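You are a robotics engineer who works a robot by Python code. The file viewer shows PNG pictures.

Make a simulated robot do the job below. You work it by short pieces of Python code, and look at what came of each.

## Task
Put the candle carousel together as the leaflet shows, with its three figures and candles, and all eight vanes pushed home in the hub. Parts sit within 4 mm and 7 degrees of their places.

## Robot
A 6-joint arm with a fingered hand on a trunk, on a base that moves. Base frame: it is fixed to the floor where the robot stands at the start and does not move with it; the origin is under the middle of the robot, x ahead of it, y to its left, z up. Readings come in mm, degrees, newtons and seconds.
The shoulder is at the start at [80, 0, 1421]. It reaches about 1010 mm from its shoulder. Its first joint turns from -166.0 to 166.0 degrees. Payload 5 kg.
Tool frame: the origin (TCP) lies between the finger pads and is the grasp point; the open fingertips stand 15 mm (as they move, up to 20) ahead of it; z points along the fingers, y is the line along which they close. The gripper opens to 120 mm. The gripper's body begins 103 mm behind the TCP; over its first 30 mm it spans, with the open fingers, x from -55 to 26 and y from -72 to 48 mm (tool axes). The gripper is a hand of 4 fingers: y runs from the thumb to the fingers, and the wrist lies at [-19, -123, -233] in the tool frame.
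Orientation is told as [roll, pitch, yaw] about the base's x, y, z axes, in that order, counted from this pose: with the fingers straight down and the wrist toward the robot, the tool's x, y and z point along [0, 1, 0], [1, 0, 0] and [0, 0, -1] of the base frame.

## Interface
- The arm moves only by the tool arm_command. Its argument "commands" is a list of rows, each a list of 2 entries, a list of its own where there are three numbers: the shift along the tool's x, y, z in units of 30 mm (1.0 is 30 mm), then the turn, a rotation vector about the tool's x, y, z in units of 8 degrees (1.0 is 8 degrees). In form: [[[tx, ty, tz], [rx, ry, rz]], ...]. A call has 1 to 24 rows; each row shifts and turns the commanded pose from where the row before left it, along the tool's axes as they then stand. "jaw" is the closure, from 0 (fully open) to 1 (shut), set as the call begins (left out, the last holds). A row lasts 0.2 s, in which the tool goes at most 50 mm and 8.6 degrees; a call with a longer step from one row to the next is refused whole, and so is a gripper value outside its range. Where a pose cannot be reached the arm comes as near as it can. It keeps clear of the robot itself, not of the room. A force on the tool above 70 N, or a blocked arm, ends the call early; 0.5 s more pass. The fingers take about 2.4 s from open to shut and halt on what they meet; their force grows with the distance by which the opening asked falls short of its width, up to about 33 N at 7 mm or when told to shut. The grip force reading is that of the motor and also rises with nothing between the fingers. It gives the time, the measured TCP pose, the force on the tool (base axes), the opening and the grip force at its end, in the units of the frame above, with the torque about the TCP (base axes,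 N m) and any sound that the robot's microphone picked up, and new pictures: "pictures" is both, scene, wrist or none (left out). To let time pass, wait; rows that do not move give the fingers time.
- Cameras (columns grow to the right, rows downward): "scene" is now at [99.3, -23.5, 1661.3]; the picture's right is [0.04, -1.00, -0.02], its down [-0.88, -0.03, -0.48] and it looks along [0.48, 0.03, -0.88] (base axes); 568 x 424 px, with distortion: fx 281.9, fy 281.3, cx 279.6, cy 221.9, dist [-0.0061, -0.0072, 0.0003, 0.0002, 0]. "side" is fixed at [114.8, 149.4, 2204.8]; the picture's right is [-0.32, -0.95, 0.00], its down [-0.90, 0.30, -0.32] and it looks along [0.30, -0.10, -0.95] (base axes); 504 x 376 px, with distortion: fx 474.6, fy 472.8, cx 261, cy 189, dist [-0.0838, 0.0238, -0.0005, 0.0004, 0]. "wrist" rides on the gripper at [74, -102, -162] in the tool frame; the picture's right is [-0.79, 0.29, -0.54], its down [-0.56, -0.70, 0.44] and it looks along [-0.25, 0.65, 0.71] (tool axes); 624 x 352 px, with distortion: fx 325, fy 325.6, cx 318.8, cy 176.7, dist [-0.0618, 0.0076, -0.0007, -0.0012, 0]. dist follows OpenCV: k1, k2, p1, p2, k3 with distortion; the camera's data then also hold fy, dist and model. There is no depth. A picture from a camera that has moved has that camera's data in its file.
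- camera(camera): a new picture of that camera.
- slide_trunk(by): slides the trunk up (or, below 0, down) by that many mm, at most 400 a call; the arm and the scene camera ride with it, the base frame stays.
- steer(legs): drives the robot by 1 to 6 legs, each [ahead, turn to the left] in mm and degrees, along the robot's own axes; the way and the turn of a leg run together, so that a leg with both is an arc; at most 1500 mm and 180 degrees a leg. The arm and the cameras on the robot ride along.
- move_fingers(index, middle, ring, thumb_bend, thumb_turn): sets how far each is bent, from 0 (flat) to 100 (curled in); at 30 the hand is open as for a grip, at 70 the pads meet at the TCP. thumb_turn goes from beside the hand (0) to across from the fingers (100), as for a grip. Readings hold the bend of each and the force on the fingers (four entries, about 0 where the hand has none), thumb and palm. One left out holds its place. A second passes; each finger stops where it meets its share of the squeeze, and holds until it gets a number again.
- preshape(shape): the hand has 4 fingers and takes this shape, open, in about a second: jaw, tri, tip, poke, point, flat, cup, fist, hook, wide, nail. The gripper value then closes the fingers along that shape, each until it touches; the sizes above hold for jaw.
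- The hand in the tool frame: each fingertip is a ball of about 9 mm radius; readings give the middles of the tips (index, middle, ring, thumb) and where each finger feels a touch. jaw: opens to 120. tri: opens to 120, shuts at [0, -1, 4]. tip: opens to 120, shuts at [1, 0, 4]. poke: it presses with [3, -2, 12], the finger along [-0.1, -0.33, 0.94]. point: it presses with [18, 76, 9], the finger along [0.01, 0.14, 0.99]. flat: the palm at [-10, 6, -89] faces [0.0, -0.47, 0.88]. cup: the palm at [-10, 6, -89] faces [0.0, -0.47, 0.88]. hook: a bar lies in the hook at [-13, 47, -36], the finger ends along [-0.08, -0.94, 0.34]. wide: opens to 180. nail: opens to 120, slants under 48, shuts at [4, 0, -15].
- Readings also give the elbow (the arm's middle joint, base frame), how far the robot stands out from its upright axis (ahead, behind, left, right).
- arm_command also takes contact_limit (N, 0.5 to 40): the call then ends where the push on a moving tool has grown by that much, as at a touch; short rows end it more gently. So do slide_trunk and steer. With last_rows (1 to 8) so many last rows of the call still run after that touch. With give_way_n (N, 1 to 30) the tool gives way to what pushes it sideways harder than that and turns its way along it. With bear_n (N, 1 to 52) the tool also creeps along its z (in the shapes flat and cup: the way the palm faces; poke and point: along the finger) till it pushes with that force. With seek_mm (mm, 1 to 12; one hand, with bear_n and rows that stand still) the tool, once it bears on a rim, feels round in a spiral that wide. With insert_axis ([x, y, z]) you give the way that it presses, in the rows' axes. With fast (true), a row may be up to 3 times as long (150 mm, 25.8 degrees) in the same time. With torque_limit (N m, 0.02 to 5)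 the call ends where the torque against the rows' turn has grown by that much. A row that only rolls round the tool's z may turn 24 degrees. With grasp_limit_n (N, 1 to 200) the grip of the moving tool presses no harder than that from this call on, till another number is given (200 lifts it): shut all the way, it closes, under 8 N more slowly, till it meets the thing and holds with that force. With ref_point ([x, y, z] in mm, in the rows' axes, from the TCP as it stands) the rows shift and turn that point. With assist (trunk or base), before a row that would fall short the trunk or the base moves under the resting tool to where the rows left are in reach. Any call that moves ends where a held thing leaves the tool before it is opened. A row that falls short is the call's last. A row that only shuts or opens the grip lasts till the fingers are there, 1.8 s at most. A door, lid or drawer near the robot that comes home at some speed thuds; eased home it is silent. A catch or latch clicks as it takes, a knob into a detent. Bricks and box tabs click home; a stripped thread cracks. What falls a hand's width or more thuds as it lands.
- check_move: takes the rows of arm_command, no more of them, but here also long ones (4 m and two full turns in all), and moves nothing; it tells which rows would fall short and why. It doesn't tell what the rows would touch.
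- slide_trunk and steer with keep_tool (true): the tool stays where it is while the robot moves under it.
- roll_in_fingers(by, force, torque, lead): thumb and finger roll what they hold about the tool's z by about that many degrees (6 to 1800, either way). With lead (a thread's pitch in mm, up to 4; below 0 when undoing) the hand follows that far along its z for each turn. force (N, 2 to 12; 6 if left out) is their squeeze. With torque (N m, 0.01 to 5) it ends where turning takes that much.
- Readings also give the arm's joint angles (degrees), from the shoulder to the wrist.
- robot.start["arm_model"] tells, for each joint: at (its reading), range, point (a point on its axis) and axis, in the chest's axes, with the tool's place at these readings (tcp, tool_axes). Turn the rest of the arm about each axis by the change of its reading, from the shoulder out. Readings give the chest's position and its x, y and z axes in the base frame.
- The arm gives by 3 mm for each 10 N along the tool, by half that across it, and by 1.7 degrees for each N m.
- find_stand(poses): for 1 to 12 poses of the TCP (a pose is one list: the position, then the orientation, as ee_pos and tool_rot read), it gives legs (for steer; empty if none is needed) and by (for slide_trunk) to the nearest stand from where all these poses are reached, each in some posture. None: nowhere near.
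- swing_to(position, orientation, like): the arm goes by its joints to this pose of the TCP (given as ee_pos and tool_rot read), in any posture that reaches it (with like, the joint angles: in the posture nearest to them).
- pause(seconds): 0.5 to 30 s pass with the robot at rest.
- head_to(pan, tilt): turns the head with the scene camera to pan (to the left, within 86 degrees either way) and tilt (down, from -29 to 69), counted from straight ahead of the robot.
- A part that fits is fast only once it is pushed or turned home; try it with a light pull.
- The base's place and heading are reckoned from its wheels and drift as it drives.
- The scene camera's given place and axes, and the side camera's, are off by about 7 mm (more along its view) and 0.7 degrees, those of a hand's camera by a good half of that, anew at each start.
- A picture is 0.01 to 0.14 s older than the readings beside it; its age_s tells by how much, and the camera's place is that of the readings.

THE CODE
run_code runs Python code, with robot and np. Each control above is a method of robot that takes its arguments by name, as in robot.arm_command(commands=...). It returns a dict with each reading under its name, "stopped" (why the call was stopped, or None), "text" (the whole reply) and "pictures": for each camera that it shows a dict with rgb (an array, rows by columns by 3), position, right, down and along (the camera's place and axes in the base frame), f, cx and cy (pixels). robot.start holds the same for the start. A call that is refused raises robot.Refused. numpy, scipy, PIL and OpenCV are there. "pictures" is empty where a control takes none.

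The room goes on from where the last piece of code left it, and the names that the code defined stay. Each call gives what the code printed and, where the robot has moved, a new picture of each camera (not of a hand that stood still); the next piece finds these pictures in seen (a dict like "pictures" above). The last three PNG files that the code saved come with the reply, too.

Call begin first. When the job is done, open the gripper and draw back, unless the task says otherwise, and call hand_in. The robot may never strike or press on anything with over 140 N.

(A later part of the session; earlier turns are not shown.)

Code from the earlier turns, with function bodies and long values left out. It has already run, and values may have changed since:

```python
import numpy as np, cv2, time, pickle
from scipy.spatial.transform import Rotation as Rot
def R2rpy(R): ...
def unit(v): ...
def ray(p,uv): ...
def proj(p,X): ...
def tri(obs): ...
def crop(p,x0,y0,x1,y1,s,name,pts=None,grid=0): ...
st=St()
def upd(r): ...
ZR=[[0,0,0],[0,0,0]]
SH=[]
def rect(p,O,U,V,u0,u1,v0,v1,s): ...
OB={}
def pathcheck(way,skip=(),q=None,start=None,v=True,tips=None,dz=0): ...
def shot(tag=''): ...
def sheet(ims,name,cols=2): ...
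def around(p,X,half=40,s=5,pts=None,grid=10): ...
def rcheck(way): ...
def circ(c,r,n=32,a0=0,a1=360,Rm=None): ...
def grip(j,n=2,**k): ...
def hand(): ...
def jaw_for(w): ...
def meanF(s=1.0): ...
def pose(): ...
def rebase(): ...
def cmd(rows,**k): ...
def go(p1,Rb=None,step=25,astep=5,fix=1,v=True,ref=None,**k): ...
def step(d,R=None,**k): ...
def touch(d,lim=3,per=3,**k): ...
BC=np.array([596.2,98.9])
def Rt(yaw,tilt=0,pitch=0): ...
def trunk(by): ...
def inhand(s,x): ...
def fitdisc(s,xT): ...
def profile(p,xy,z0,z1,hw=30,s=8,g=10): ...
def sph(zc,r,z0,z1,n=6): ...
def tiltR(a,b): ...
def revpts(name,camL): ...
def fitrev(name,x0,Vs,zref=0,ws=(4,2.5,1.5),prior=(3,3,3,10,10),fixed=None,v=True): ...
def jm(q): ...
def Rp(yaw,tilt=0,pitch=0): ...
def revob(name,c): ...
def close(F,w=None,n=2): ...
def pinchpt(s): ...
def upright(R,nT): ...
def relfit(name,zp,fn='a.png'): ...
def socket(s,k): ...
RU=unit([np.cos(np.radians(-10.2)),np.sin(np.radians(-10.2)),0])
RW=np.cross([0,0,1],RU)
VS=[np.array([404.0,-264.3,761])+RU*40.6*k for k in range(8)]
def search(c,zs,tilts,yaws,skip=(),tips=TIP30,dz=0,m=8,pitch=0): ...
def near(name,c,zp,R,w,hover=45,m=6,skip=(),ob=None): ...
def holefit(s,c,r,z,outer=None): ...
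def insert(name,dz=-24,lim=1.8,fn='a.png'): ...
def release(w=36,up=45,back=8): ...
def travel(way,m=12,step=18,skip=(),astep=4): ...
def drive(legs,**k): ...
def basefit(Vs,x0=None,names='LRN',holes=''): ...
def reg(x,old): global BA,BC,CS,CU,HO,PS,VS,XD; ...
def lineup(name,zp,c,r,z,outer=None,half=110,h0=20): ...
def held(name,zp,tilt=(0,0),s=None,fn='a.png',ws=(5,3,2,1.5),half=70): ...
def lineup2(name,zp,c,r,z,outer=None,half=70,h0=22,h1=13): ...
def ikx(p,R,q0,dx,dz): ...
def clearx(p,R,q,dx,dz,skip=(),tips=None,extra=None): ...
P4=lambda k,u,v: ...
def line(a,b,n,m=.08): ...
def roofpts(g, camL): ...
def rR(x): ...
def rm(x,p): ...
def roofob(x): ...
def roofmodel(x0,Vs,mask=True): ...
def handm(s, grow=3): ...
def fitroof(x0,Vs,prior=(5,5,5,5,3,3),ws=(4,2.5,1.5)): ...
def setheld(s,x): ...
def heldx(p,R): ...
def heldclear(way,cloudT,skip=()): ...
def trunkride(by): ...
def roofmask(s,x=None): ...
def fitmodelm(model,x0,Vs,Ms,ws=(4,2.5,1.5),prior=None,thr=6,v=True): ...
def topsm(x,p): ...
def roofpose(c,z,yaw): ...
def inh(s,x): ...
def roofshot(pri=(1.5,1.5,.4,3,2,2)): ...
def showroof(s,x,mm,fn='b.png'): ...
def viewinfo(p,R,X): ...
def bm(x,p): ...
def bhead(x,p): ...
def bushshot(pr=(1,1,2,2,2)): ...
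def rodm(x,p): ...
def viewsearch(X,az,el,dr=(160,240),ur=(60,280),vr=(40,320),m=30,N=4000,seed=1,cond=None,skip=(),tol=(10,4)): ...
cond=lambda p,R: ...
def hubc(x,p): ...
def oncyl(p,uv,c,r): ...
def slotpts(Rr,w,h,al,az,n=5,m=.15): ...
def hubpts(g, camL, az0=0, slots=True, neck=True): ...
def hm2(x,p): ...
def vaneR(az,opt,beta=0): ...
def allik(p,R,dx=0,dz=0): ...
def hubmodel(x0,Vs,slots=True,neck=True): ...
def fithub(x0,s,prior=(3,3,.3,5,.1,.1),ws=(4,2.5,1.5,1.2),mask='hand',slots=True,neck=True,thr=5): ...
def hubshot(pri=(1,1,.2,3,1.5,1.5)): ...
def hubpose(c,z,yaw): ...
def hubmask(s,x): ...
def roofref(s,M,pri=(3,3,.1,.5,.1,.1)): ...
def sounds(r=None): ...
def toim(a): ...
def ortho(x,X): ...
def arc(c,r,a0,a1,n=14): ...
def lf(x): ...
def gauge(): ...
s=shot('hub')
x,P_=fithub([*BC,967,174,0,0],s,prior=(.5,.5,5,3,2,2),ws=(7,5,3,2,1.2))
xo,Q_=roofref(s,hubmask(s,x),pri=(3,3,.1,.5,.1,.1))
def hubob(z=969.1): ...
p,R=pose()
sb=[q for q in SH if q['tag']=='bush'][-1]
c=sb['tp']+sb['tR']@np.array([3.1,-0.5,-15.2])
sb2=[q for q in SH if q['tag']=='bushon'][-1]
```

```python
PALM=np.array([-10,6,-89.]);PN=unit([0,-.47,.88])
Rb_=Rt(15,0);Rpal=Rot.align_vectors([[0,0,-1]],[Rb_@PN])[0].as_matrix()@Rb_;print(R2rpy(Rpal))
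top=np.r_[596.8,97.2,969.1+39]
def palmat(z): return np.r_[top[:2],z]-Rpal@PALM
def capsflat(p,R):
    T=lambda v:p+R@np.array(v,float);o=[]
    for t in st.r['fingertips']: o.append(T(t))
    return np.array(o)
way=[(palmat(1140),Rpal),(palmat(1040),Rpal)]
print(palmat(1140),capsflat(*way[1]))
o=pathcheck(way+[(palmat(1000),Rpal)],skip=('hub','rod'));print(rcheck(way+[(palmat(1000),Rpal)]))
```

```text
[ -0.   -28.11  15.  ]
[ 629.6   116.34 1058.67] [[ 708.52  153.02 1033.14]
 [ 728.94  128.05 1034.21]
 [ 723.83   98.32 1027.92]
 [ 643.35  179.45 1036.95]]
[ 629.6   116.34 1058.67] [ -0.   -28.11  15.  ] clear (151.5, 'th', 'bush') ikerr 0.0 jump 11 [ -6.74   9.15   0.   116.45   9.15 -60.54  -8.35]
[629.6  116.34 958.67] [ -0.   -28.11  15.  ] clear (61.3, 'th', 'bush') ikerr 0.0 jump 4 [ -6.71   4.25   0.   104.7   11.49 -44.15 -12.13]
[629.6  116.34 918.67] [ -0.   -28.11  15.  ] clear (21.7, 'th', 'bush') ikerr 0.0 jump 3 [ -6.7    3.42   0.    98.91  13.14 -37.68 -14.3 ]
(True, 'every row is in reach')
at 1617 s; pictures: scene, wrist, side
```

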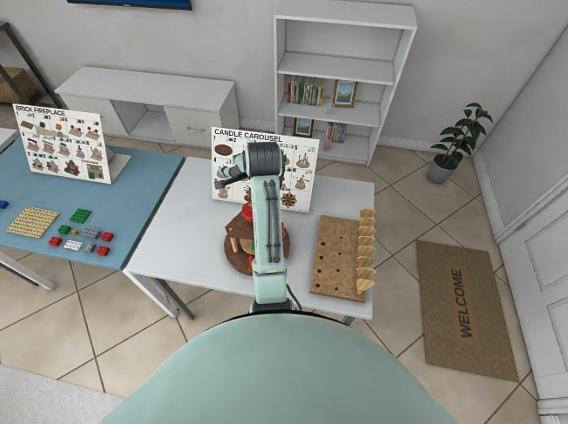

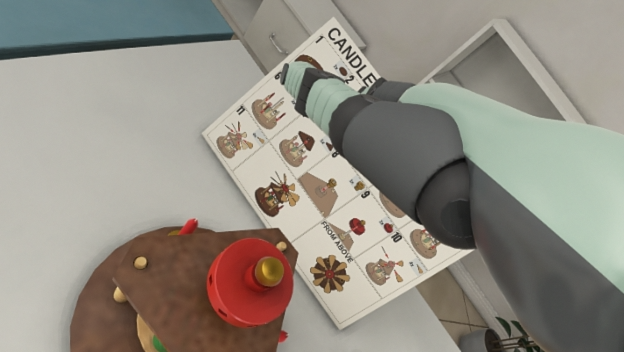

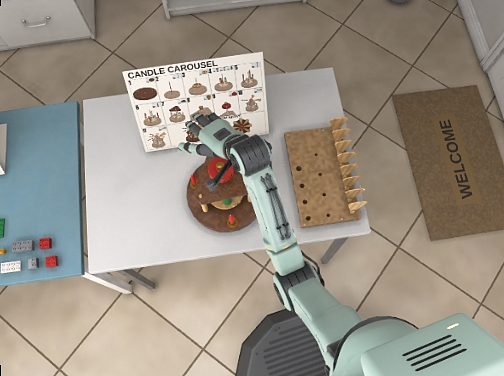

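```python
go(*way[0],step=12,astep=3,fix=0);go(*way[1],step=10)
sa=shot('palm')
stp=touch([0,0,-40],lim=2.5,per=1.7);hand();print(st.r['touch'],st.r['finger forces'])
s=shot('palm');print(s['tp']+s['tR']@PALM, s['tR'].T@(top-s['tp']))
sheet([crop(q,150,60,624,352,2,None,pts=proj(q,np.vstack([hubob(),[top],[q['tp']+q['tR']@PALM]]))) for q in (sa,s)],'a.png',2)
```

```text
t 1620.8 pos [630.0, 118.7, 1054.5] rot [0.0, -28.3, 15.2] F [1.0, 0.2, -0.2] M [0.01, 0.01, 0.0] w 115.1 gf 0.0 stop: None
t 1625.9 pos [628.4, 117.7, 955.1] rot [0.0, -28.3, 15.2] F [0.9, 0.3, 0.1] M [-0.01, 0.03, -0.01] w 115.1 gf 0.1 stop: None
   >> stopped in row 23: the force on the tool changed by as much as was asked; the commanded pose now lies on the row's line, as far along as the tool got
t 1631.0 pos [631.2, 118.1, 921.5] rot [-0.1, -28.2, 15.2] F [0.4, -0.9, 0.6] M [-0.03, 0.03, -0.01] w 115.1 gf 0.0 stop: stopped in row 23: the force on the tool changed by as much as was asked; the commanded pose now lies on the row's line, as far along as the tool got
   moved [ -0.6    0.61 -36.28] meanF [0.04 0.13 0.76]
  w 115.1 gf 0.1 ff [0.1, 0.0, 0.0, 0.0, 0.0, 0.0] tips [[14.9, 114.9, -29.8], [-14.5, 127.1, -22.8], [-41.7, 116.0, -28.7], [49.4, 67.1, -56.0]] 
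Traceback (most recent call last):
  File "code183", line 4, in <module>
    stp=touch([0,0,-40],lim=2.5,per=1.7);hand();print(st.r['touch'],st.r['finger forces'])
                                                      ~~~~^^^^^^^^^
KeyError: 'touch'
at 1632 s; pictures: scene, wrist, side
```

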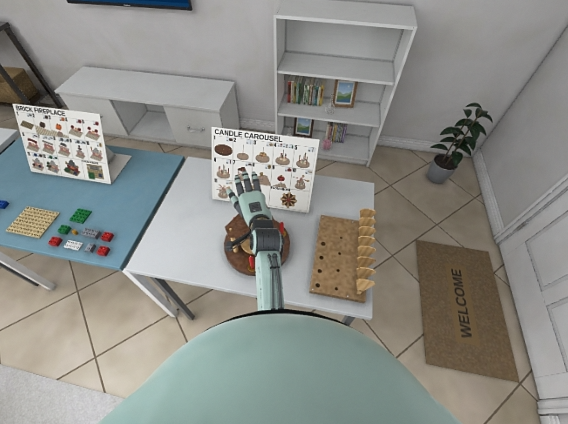

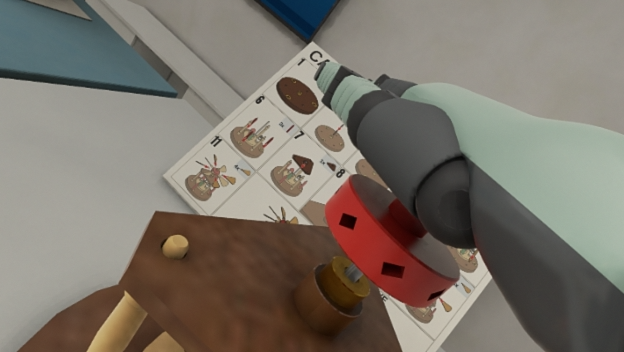

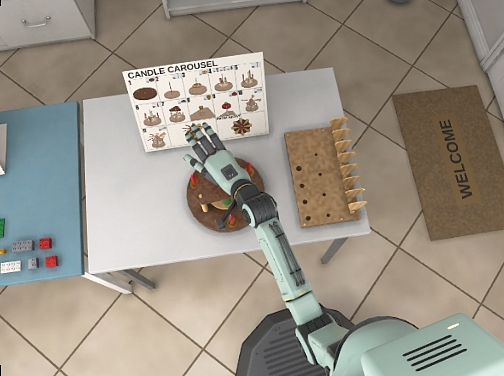

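```python
def gap(s,x0):
    M=np.ones((352,624),np.uint8);cv2.fillPoly(M,[np.int32([[340,100],[624,100],[624,352],[500,352],[470,255],[430,240],[385,185],[350,165]])],0)
    x,P_=fithub(x0,s,prior=(2,2,4,4,1,1),ws=(5,3,2,1.2),mask=M,neck=False);return x,P_
s0=shot('palm');xg,P_=gap(s0,[*BC,969,178.7,0,0])
PS_=[s0]
for i in range(16):
    r=cmd([[list(pose()[1].T@[0,0,-1.3/30]),[0,0,0]],ZR,ZR,ZR,ZR]);f=np.array(r['mean force']);print(r['ee_pos'],f,r['finger forces'][-2:],[(k,r[k]) for k in r if 'sound' in k],sounds(r))
    if f[2]>27 or np.hypot(*f[:2])>3.5: break
s=shot('palm');x,P2=gap(s,xg)
sheet([crop(q,280,150,500,352,4,None,pts=proj(q,P),grid=10) for q,P in ((s0,P_),(s,P2))],'a.png',2)
```

```text
fit [595.33  97.21 966.95 178.8   -0.43   0.43] med [(0.1, 81)]
[628.8, 117.5, 920.7] [-0.17 -0.13  0.82] [0.1, 1.6] [] []
[631.4, 116.9, 919.2] [0.09 0.24 2.45] [0.0, 2.9] [] []
[628.6, 116.6, 919.8] [-0.04 -0.24  3.21] [0.0, 3.6] [] []
[629.0, 116.9, 919.5] [-0.08 -0.07  4.9 ] [0.1, 5.2] [] []
[629.9, 117.5, 918.9] [-0.03 -0.13  6.2 ] [0.0, 6.4] [] []
[628.5, 116.7, 918.4] [ 0.25 -0.28  7.37] [0.0, 8.2] [] []
[628.8, 116.8, 918.2] [0.2  0.09 9.11] [0.0, 9.6] [] []
[630.3, 116.3, 919.1] [ 0.05  0.23 10.72] [0.0, 11.2] [] []
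[630.1, 116.2, 919.0] [ 0.18  0.22 12.66] [0.0, 13.1] [] []
[629.8, 115.1, 918.1] [ 0.12  0.21 13.98] [0.0, 14.2] [] []
[629.2, 114.5, 919.1] [ 0.77  0.64 15.51] [0.0, 15.9] [] []
[629.6, 113.0, 916.9] [ 0.83  0.75 17.79] [0.1, 18.3] [] []
[629.4, 115.9, 917.6] [ 0.32  0.62 17.76] [0.1, 18.7] [] []
[630.3, 114.7, 918.2] [ 0.63  0.57 20.77] [0.0, 21.3] [] []
[630.4, 114.7, 918.1] [ 0.48  0.49 21.77] [0.0, 22.4] [] []
[629.8, 114.3, 918.0] [ 0.72  0.62 25.1 ] [0.0, 25.5] [] []
fit [594.25  94.97 967.04 178.46  -0.02   1.85] med [(0.15, 71)]
at 1650 s; pictures: scene, wrist, side, a.png
```

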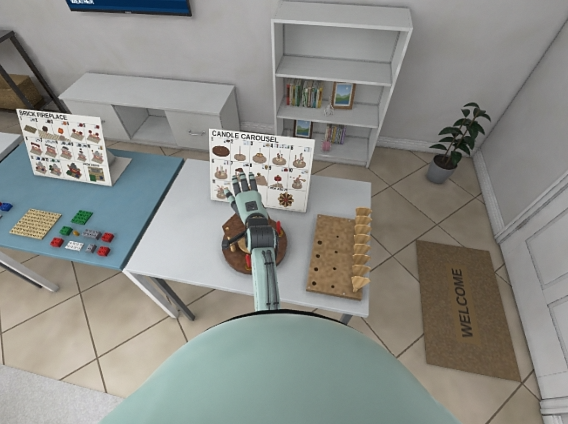

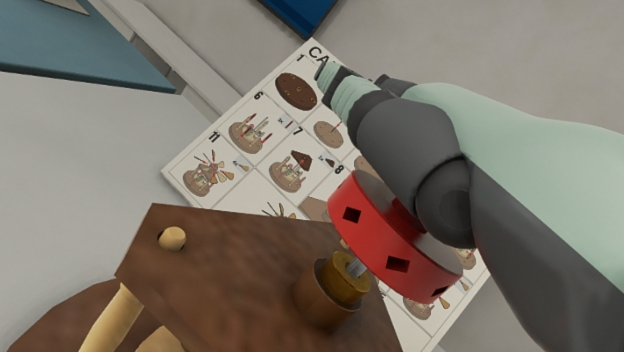

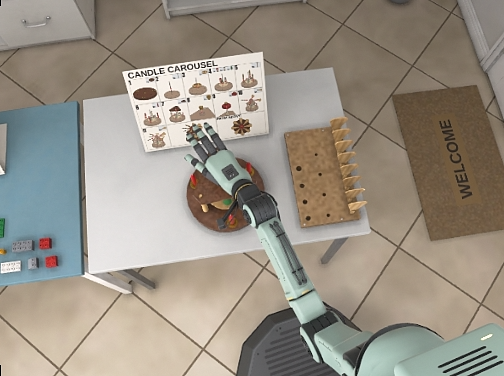

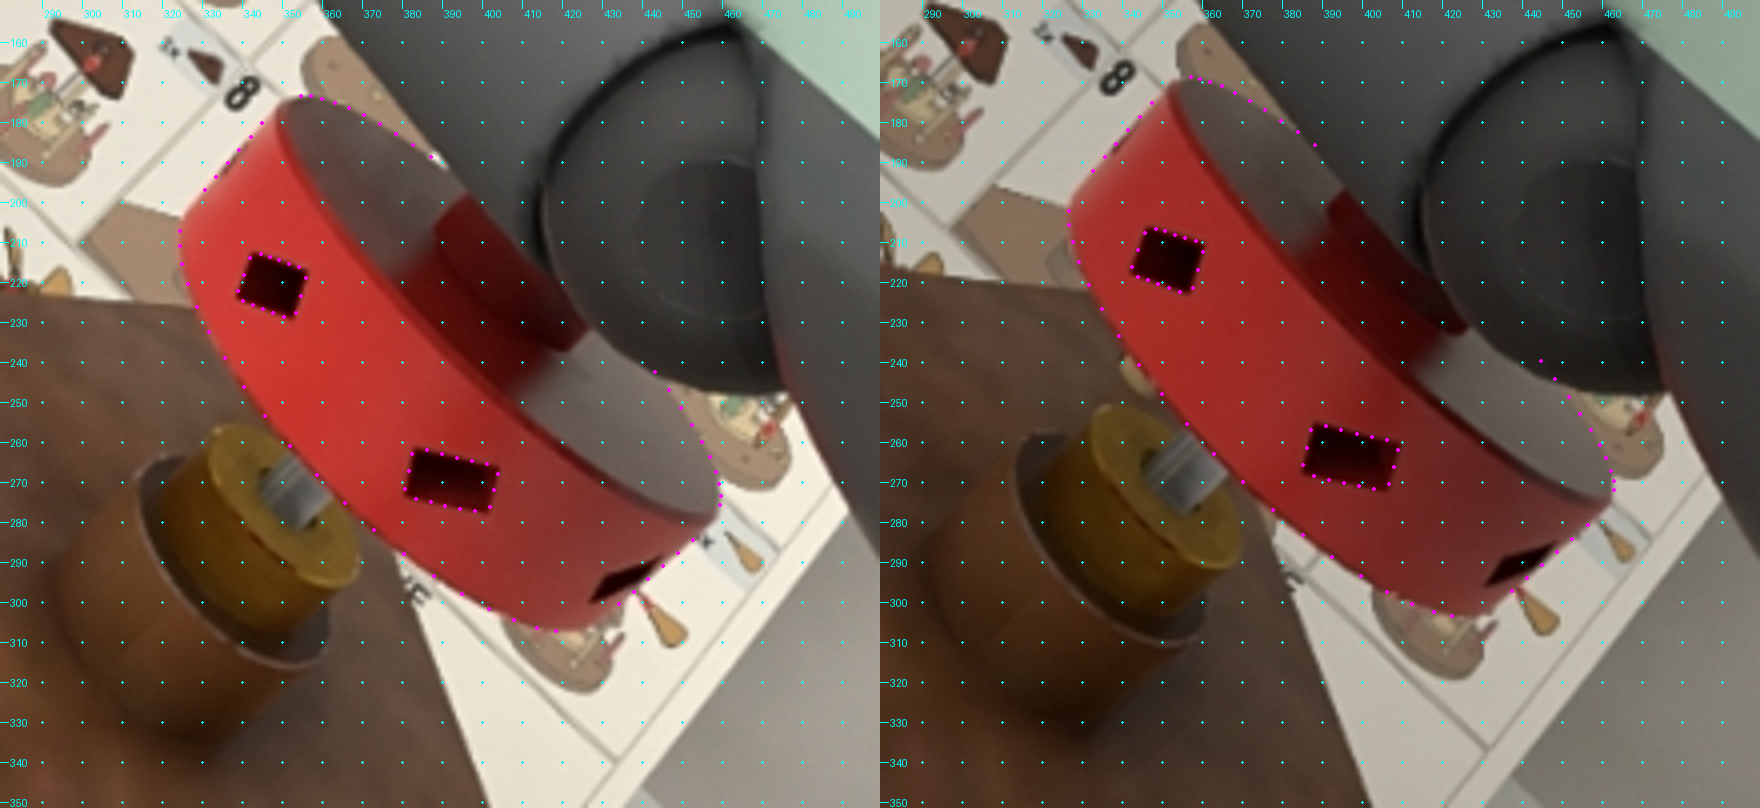

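```python
for q,xh_ in ((s0,xg),(s,x)):
    xb2=fitmodelm(bhead,[xh_[0],xh_[1],933.4,0,0],[q],[None],ws=(5,3,2,1.3),prior=(.5,.5,4,.5,.5),thr=4);print('slot plane above bush top',xh_[2]-xb2[2])
step([0,0,22],step=3);print(meanF())
s1=shot('palm');x1,P1=gap(s1,xg);xb2=fitmodelm(bhead,[x1[0],x1[1],933.4,0,0],[s1],[None],ws=(5,3,2,1.3),prior=(.5,.5,4,.5,.5),thr=4);print(x1[2]-xb2[2])
crop(s1,280,150,500,352,5,'a.png',pts=proj(s1,np.vstack([P1,bhead(xb2,s1)[0]])),grid=10)
```

```text
fit [586.41  98.85 939.24   3.05  -2.63] med [(0.35, 31)]
slot plane above bush top 27.70582466110386
fit [588.    98.17 937.6   -0.03  -0.61] med [(0.36, 28)]
slot plane above bush top 29.440882688046372
t 1655.9 pos [627.8, 116.6, 922.9] rot [-0.1, -28.3, 15.3] F [-0.5, 0.6, 0.1] M [-0.02, -0.01, -0.03] w 115.1 gf 0.1 stop: None
[ 0.13 -0.12  0.02]
fit [595.53  96.81 966.54 178.63  -0.21  -0.35] med [(0.1, 82)]
fit [575.29 102.88 945.7    2.48   6.42] med [(0.34, 40)]
20.834030670571224
at 1657 s; pictures: scene, wrist, side, a.png
```

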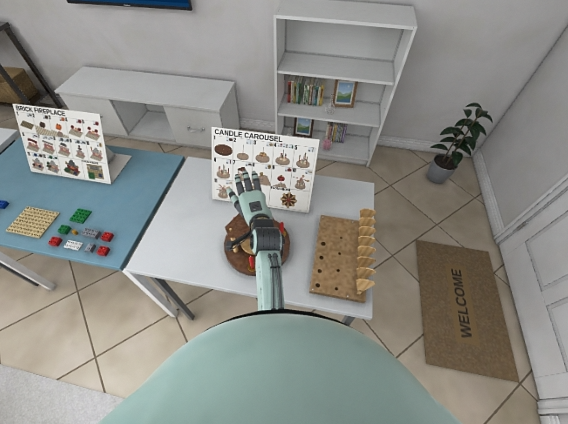

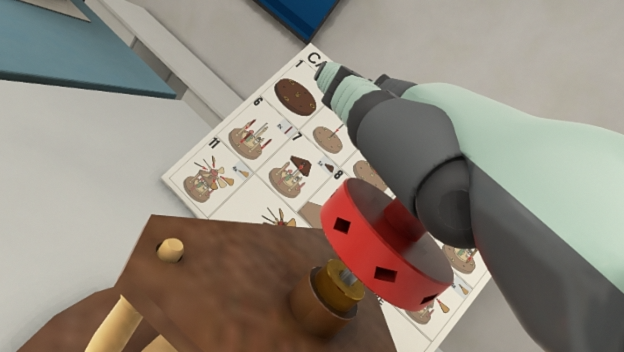

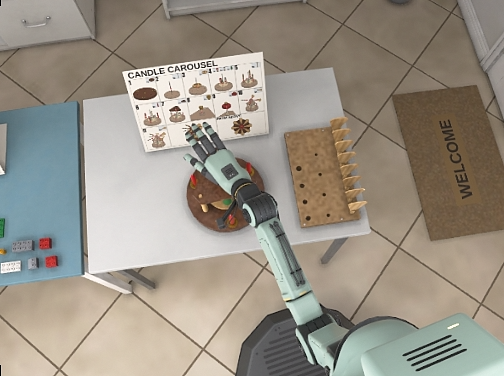

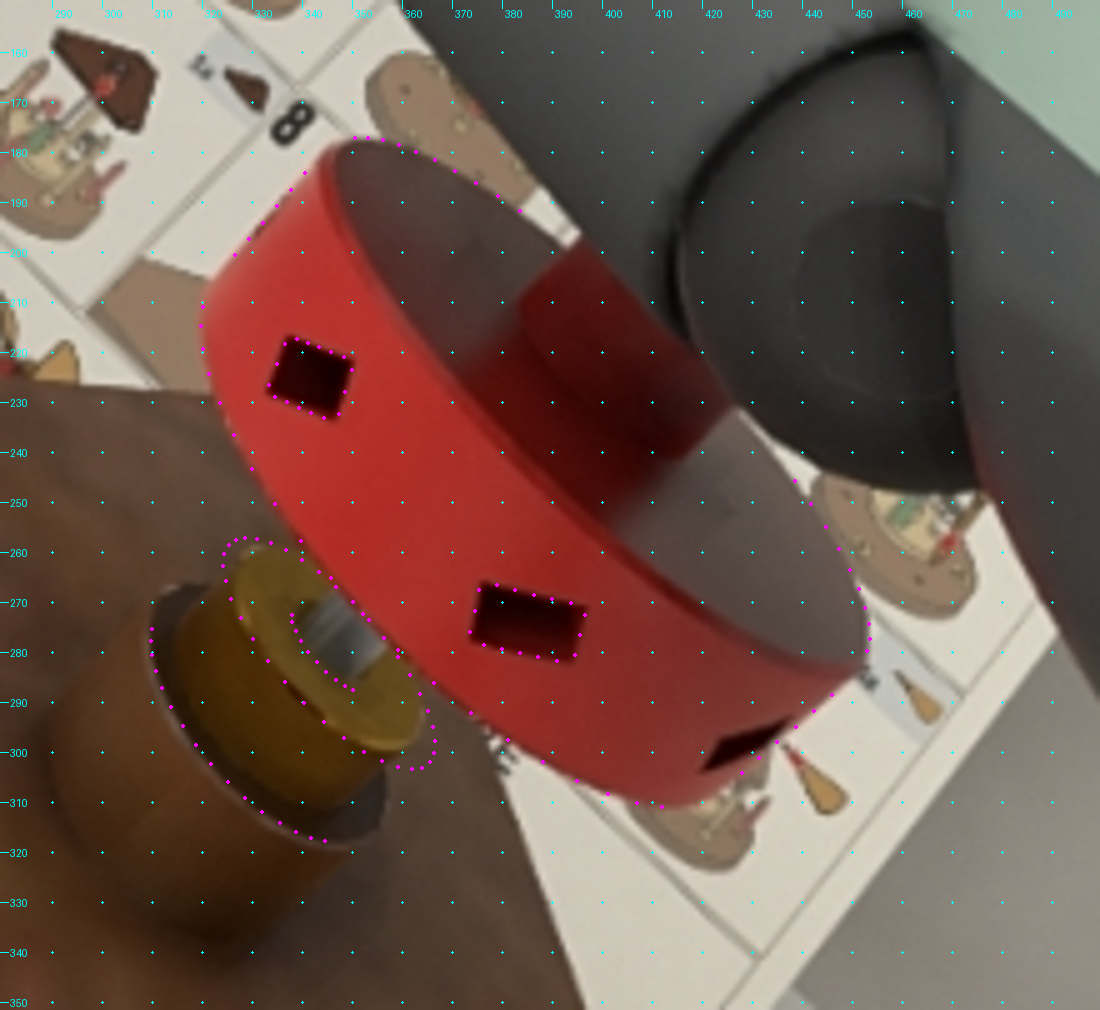

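```python
def stack(z,xy): return np.vstack([circ([*xy,z],13,30)[0],circ([*xy,z-10],17,30)[0],circ([*xy,z-27.7],17,30)[0]])
def stm(x,p):
    az=np.degrees(np.arctan2(*(p['position']-x[:3])[1::-1]))
    M=[circ(x[:3],12.9,20,az-130,az+130),circ(x[:3]-[0,0,10],16.9,20,az-110,az+110)]
    return np.vstack([a[0] for a in M]),np.vstack([a[1] for a in M])
out=[]
for q,xh_,uv in ((s0,xg,(350.5,276)),(s,x,(351,271.3)),(s1,x1,(345.5,279))):
    o,d=ray(q,uv);t=((xh_[:2]-o[:2])@d[:2])/(d[:2]@d[:2]);X=o+t*d
    xs=fitmodelm(stm,X,[q],[None],ws=(1.5,1.2),prior=(.2,.2,2),thr=4);print(X,xs,'slot plane above bush top',xh_[2]-xs[2])
    out.append(crop(q,280,220,420,352,6,None,pts=proj(q,stack(xs[2],xs[:2])),grid=10))
sheet(out[::2],'a.png',2)
```

```text
fit [595.45  96.98 935.68] med [(0.21, 27)]
[595.23  96.9  935.23] [595.45  96.98 935.68] slot plane above bush top 31.26315854663926
fit [594.46  95.69 935.91] med [(0.19, 31)]
[594.4   95.46 935.4 ] [594.46  95.69 935.91] slot plane above bush top 31.128424440173262
fit [596.18  96.73 934.64] med [(0.23, 30)]
[595.5   96.71 934.58] [596.18  96.73 934.64] slot plane above bush top 31.894353647006596
at 1657 s; pictures: a.png
```

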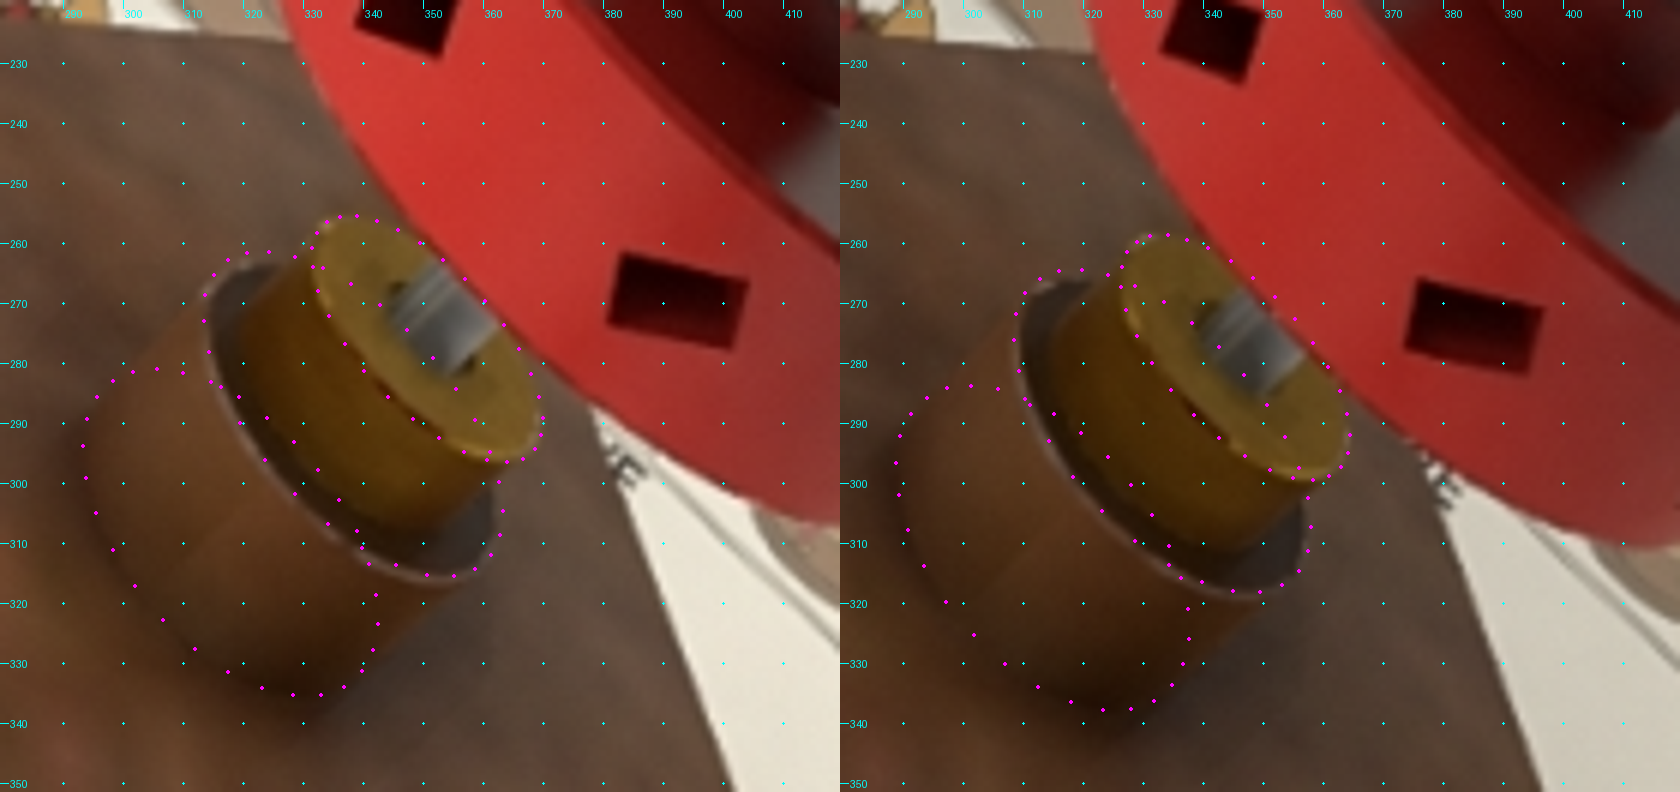

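```python
ZH=965.5
OB['hub']=hubob(ZH)
go(palmat(1140),Rpal,step=12,fix=0)
go([590,40,1075],Rt(15,0),step=15,astep=4,fix=0)
upd(robot.preshape(shape='tri'));grip(jaw_for(20))
s=shot('hubon');x,P_=fithub([*BC,ZH,178.7,0,0],s,prior=(.3,.3,5,3,.5,.5),ws=(5,3,2,1.2));xo,Q_=roofref(s,hubmask(s,x),pri=(3,3,.1,.5,.1,.1))
crop(s,60,100,395,352,4,'a.png',grid=10,pts=proj(s,np.vstack([P_,Q_])))
print(np.array(VS))
```

```text
t 1662.0 pos [630.1, 115.7, 1059.4] rot [-0.1, -28.3, 15.3] F [0.4, 0.1, -0.1] M [0.01, 0.05, 0.0] w 115.1 gf 0.0 stop: None
t 1665.1 pos [588.4, 38.0, 1074.2] rot [0.0, -0.2, 15.2] F [0.1, 0.2, 0.2] M [-0.02, -0.01, 0.02] w 115.1 gf 0.0 stop: None
  w 21.0 gf 0.0 ff [0.0, 0.0, 0.0, 0.0, 0.0, 0.0] tips [[11.2, 18.2, 4.6], [-10.5, 18.8, 3.2], [-32.4, -7.3, -64.3], [0.2, -19.4, 2.6]] 
fit [595.59  96.8  971.38 173.89  -0.56   4.78] med [(0.3, 93)]
fit [597.36  96.79 905.66 114.47   0.04   0.08] med [(0.19, 102)]
[[ 402.   -264.05  761.  ]
 [ 441.9  -271.58  761.  ]
 [ 481.79 -279.11  761.  ]
 [ 521.69 -286.64  761.  ]
 [ 561.58 -294.17  761.  ]
 [ 601.48 -301.71  761.  ]
 [ 641.37 -309.24  761.  ]
 [ 681.27 -316.77  761.  ]]
at 1669 s; pictures: scene, wrist, side, a.png
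```

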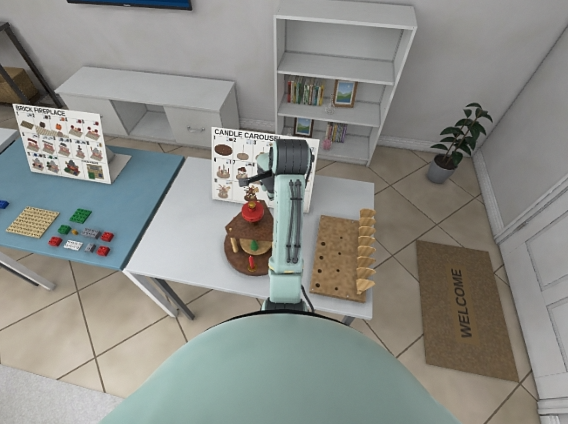

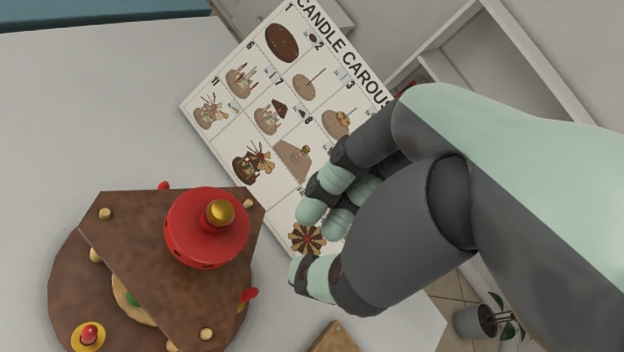

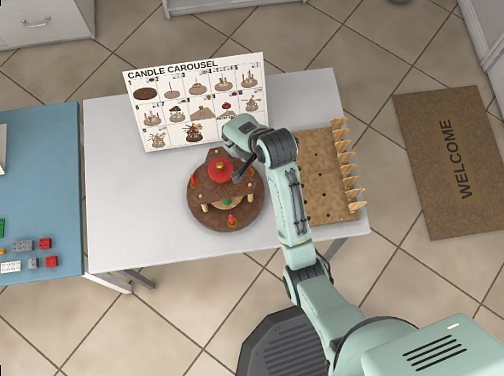

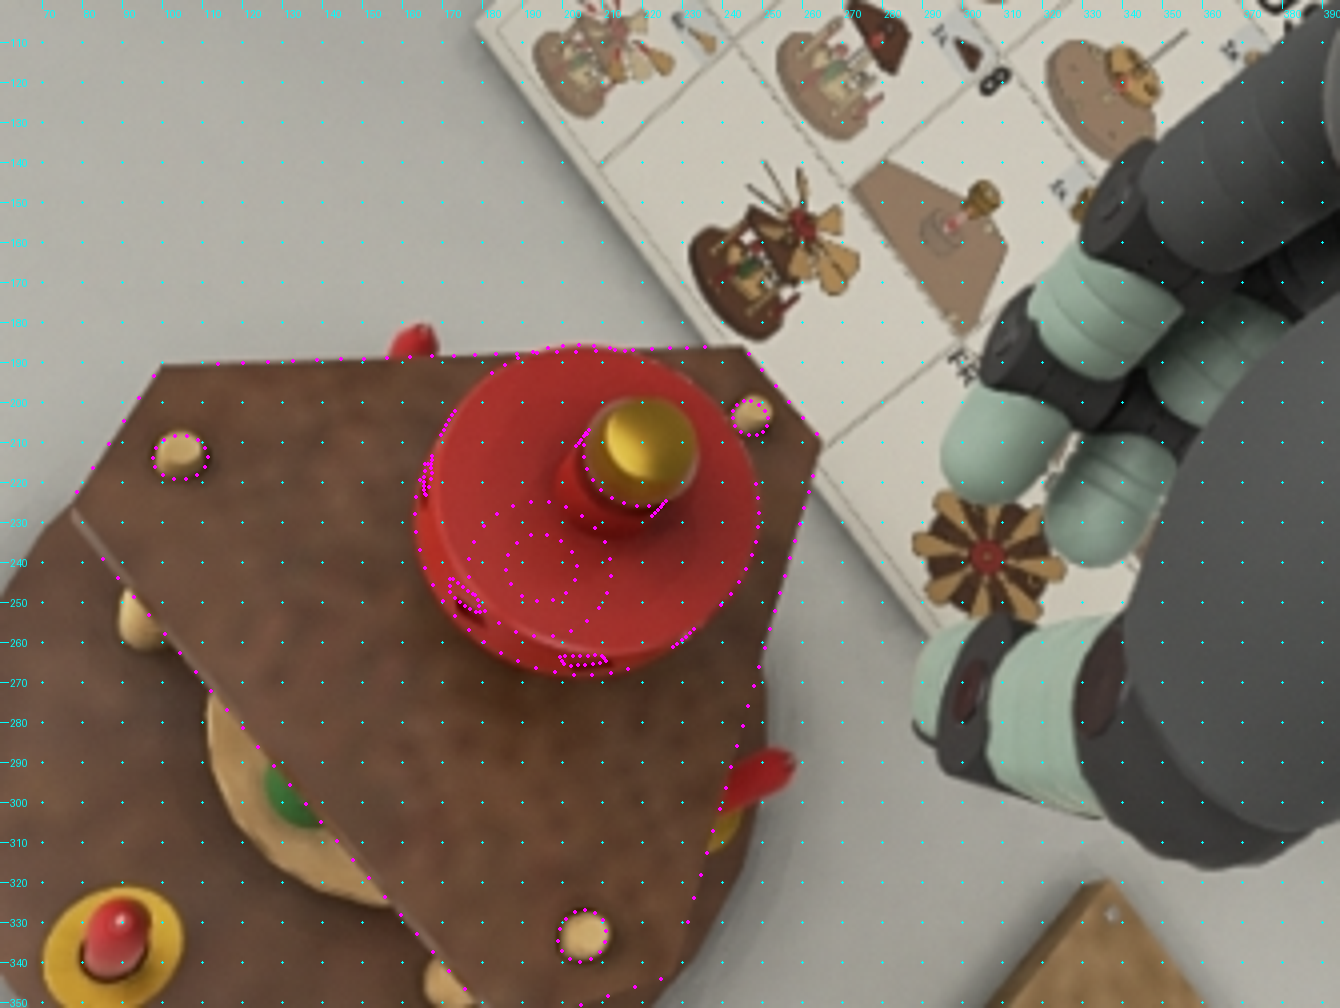

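```python
travel([([540,-80,1050],Rt(15,0)),([480,-170,980],Rt(10,-5))],m=25)
trunk(-100)
V0=VS[0]+[0,0,55]
VV=[viewsearch(V0,az,el,dr=(190,280),ur=(120,230),vr=(100,260),N=2500,m=30) for az,el in ((-25,50),(-40,25),(-85,30),(-105,45))]
```

```text
[ 540.  -80. 1050.] [ 0.  0. 15.] clear (77.4, 'f0', 'hub') ikerr 0.0 jump 3 [  17.11   17.87    0.    119.28   19.62 -103.4   -22.31]
[ 480. -170.  980.] [-5.  0. 10.] clear (110.8, 'th', 'vane1') ikerr 0.0 jump 2 [ 28.74   7.35   0.   120.16  19.36 -94.07 -33.76]
t 1679.0 pos [480.6, -168.6, 980.2] rot [-4.9, 0.1, 10.3] F [0.7, -0.4, -0.3] M [0.01, 0.01, 0.01] w 21.0 gf 0.1 stop: None
t 1684.7 pos [481.6, -167.7, 980.8] rot [-4.9, 0.1, 10.3] F [-0.2, 0.1, -0.2] M [0.02, -0.03, 0.0] w 21.0 gf 0.2 stop: None
[-65.3, -16.2, 1344.4] [26.0, 16.9, 0.0, 127.0, 18.4, -109.3, -27.2]
-25 50 [ 382. -354.  857.] [-20.  -5. -12.] [ 46.  -0.   0. 121.   9. -75. -40.] (31.8, 'f0', 'vane1') ('px', array([166., 159.]), 'dist 202 el 53 az -27')
none -40 25
-85 30 [ 319. -268.  892.] [-44. -18. -64.] [   5.   -1.    0.  113.  -73. -102.   26.] (42.0, 'f0', 'vane0') ('px', array([158., 137.]), 'dist 208 el 31 az -95')
-105 45 [ 346. -313.  884.] [-46.   2. -52.] [ 16.   6.   0. 112. -55. -98.   0.] (30.4, 'f0', 'vane0') ('px', array([172., 146.]), 'dist 191 el 44 az -96')
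at 1685 s; pictures: scene, wrist, side
```

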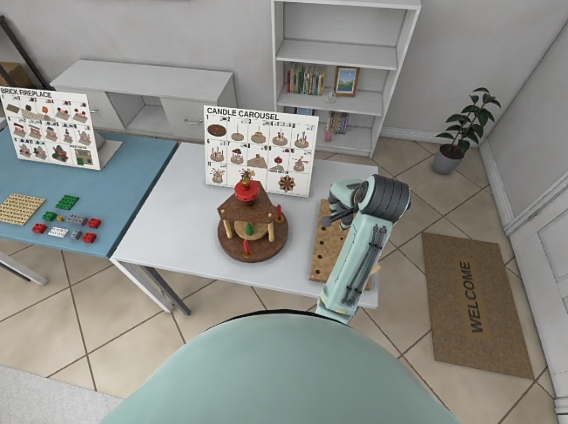

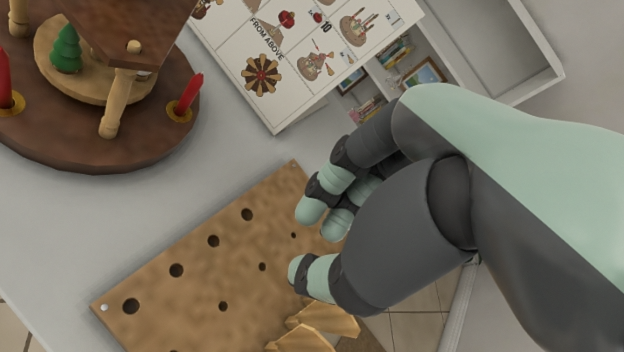

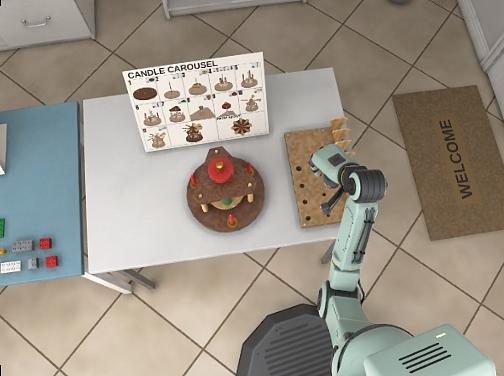

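```python
a,_,b,c=VV
up=lambda v,h:(v[0]+[0,0,h],v[1])
way=[(np.array([400,-300,950.]),a[1]),up(a,8),up(a,70),up(c,12),up(b,5)]
o=pathcheck(way);ok=rcheck(way);print(ok)
VSH=[]
if ok[0] and min(q[0][0] for q in o)>24 and max(q[2] for q in o)<30:
    for i,(p,R) in enumerate(way):
        go(p,R,fix=0,v=False,step=15,astep=4)
        if i!=2: VSH.append(shot('vane'))
    sheet([crop(s,0,0,400,352,2.3,None,grid=20) for s in VSH],'a.png',2)
```

```text
[ 400. -300.  950.] [-19.75  -5.32 -11.58] clear (55.4, 'f0', 'vane1') ikerr 0.0 jump 4 [ 36.91   4.19   0.   133.92   2.48 -91.51 -30.81]
[ 381.92 -354.28  865.  ] [-19.75  -5.32 -11.58] clear (29.8, 'f0', 'vane0') ikerr 0.0 jump 4 [ 45.97   0.02   0.   121.88   9.32 -76.11 -39.42]
[ 381.92 -354.28  927.  ] [-19.75  -5.32 -11.58] clear (47.2, 'f0', 'vane1') ikerr 0.0 jump 6 [ 45.9    4.81   0.   128.31   9.   -87.18 -37.56]
[ 345.52 -312.84  896.07] [-45.93   1.9  -52.2 ] clear (34.1, 'f0', 'vane0') ikerr 0.0 jump 9 [ 15.86   6.35   0.   113.6  -55.45 -99.23  -1.26]
[ 318.58 -268.01  896.94] [-43.56 -18.42 -64.4 ] clear (31.0, 'f0', 'vane0') ikerr 0.0 jump 9 [   4.89   -0.54    0.    113.53  -72.85 -102.18   25.53]
(True, 'every row is in reach')
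at 1710 s; pictures: scene, wrist, side, a.png
```

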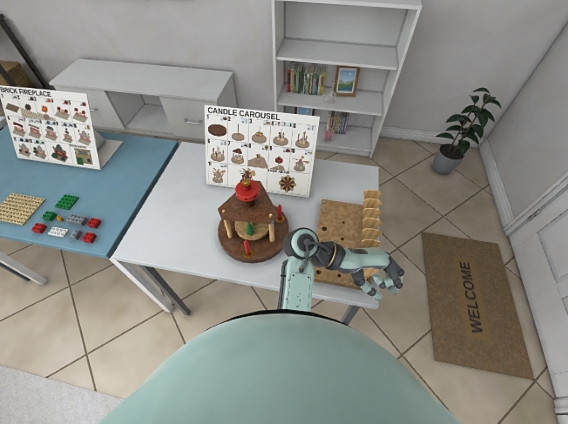

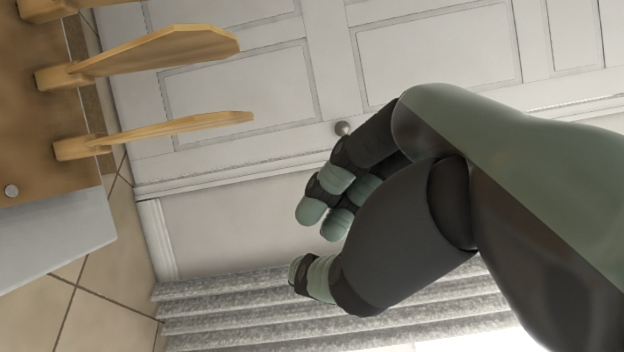

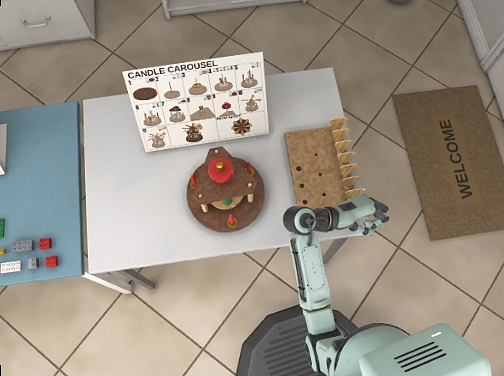

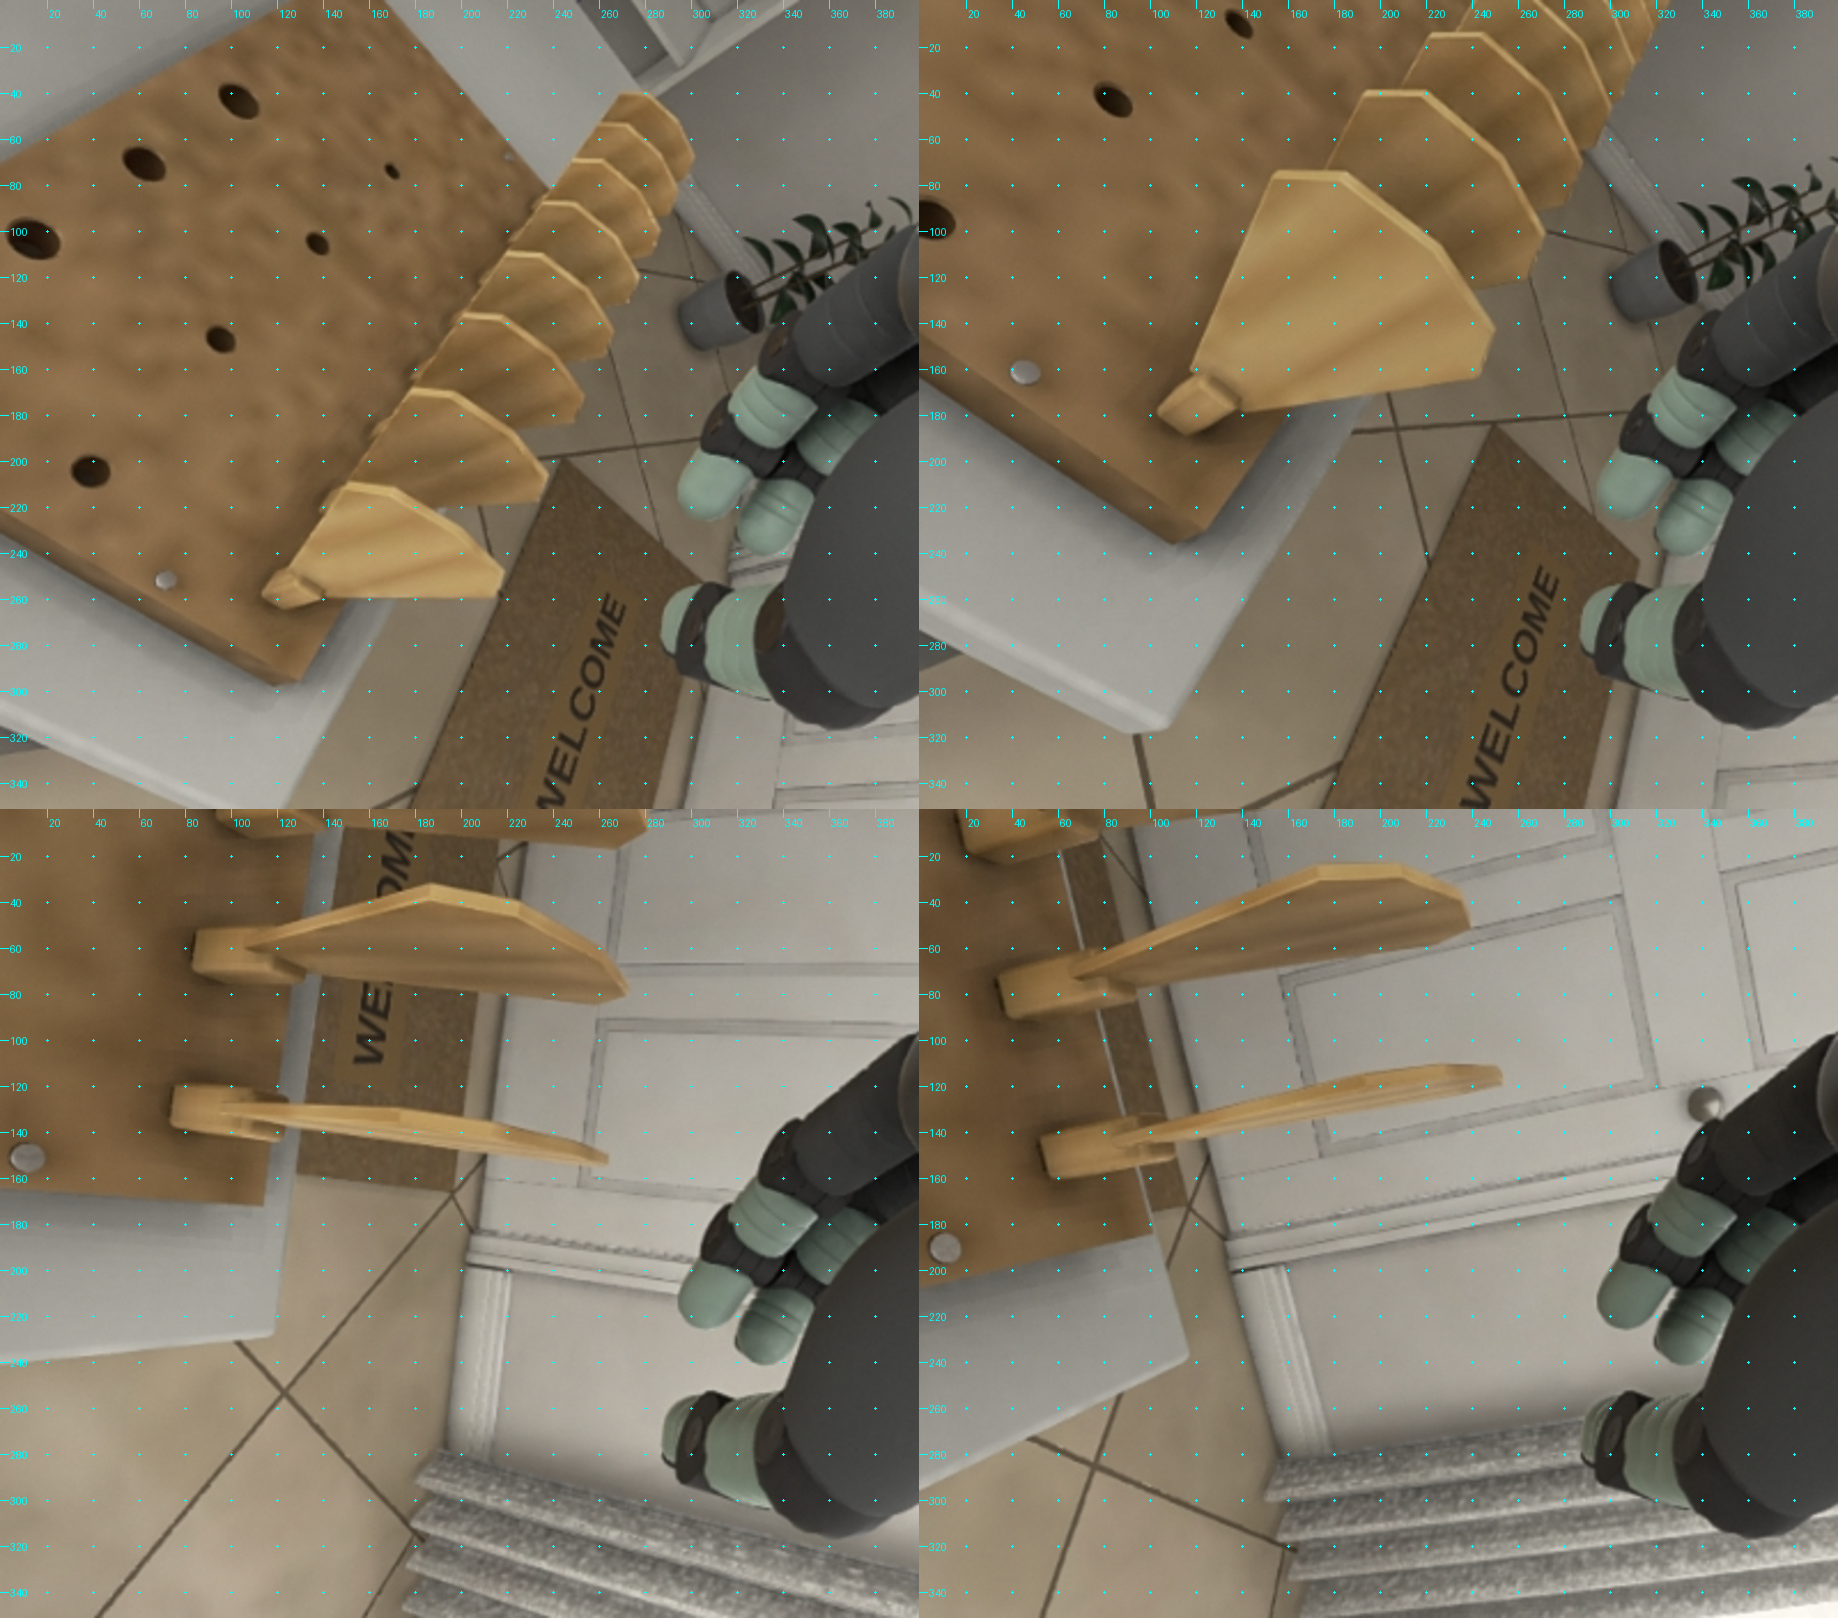

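```python
Q4=lambda k,u,v:(VSH[k],((u-(k%2)*920+.5)/2.3-.5,(v-(k//2)*809+.5)/2.3-.5))
# blade corners, near face: left outer, left top, apex, right top, right outer
for nm,o in (('Lo',[Q4(0,341,490),Q4(1,1274,177)]),('Lt',[Q4(0,386,491),Q4(1,1342,181)]),('ap',[Q4(0,453,530),Q4(1,1435,252)]),('Rt',[Q4(0,500,578),Q4(1,1490,334)]),('Ro',[Q4(0,495,598),Q4(1,1478,377)])):
    X,e=tri(o);print(nm,X,e,'u,w,z',(X-VS[0])@RU,(X-VS[0])@RW,X[2]-762)
ims=[toim(rect(VSH[k],VS[0]*[1,1,0]+[0,0,762]-RU*1.5,-RW,np.array([0,0,1.]),-40,40,-10,130,6)) for k in (1,0)]
ims+=[toim(rect(VSH[k],VS[0]*[1,1,0]+[0,0,762]+RW*5,RU,np.array([0,0,1.]),-20,60,-10,130,6)) for k in (3,2)]
sheet([crop(np.array(i),0,0,480,840,1,None,grid=60) for i in ims],'a.png',4)
```

```text
Lo [ 408.33 -232.24  863.6 ] [0.78 0.78] u,w,z 0.5909672546402089 32.423590443907855 101.59618606886704
Lt [ 409.79 -240.98  872.94] [1.08 1.08] u,w,z 3.5835767768140054 24.081332550594446 110.9427225457531
ap [ 405.84 -262.18  878.01] [1.12 1.12] u,w,z 3.448311643150563 2.5151534203256216 116.01312913933702
Rt [ 399.25 -282.55  876.24] [0.38 0.38] u,w,z 0.5711658335967313 -18.701064731010963 114.24492374147678
Ro [ 398.09 -290.82  863.82] [0.34 0.34] u,w,z 0.8864004706028973 -27.037941142141673 101.82167291391818
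at 1710 s; pictures: a.png
```

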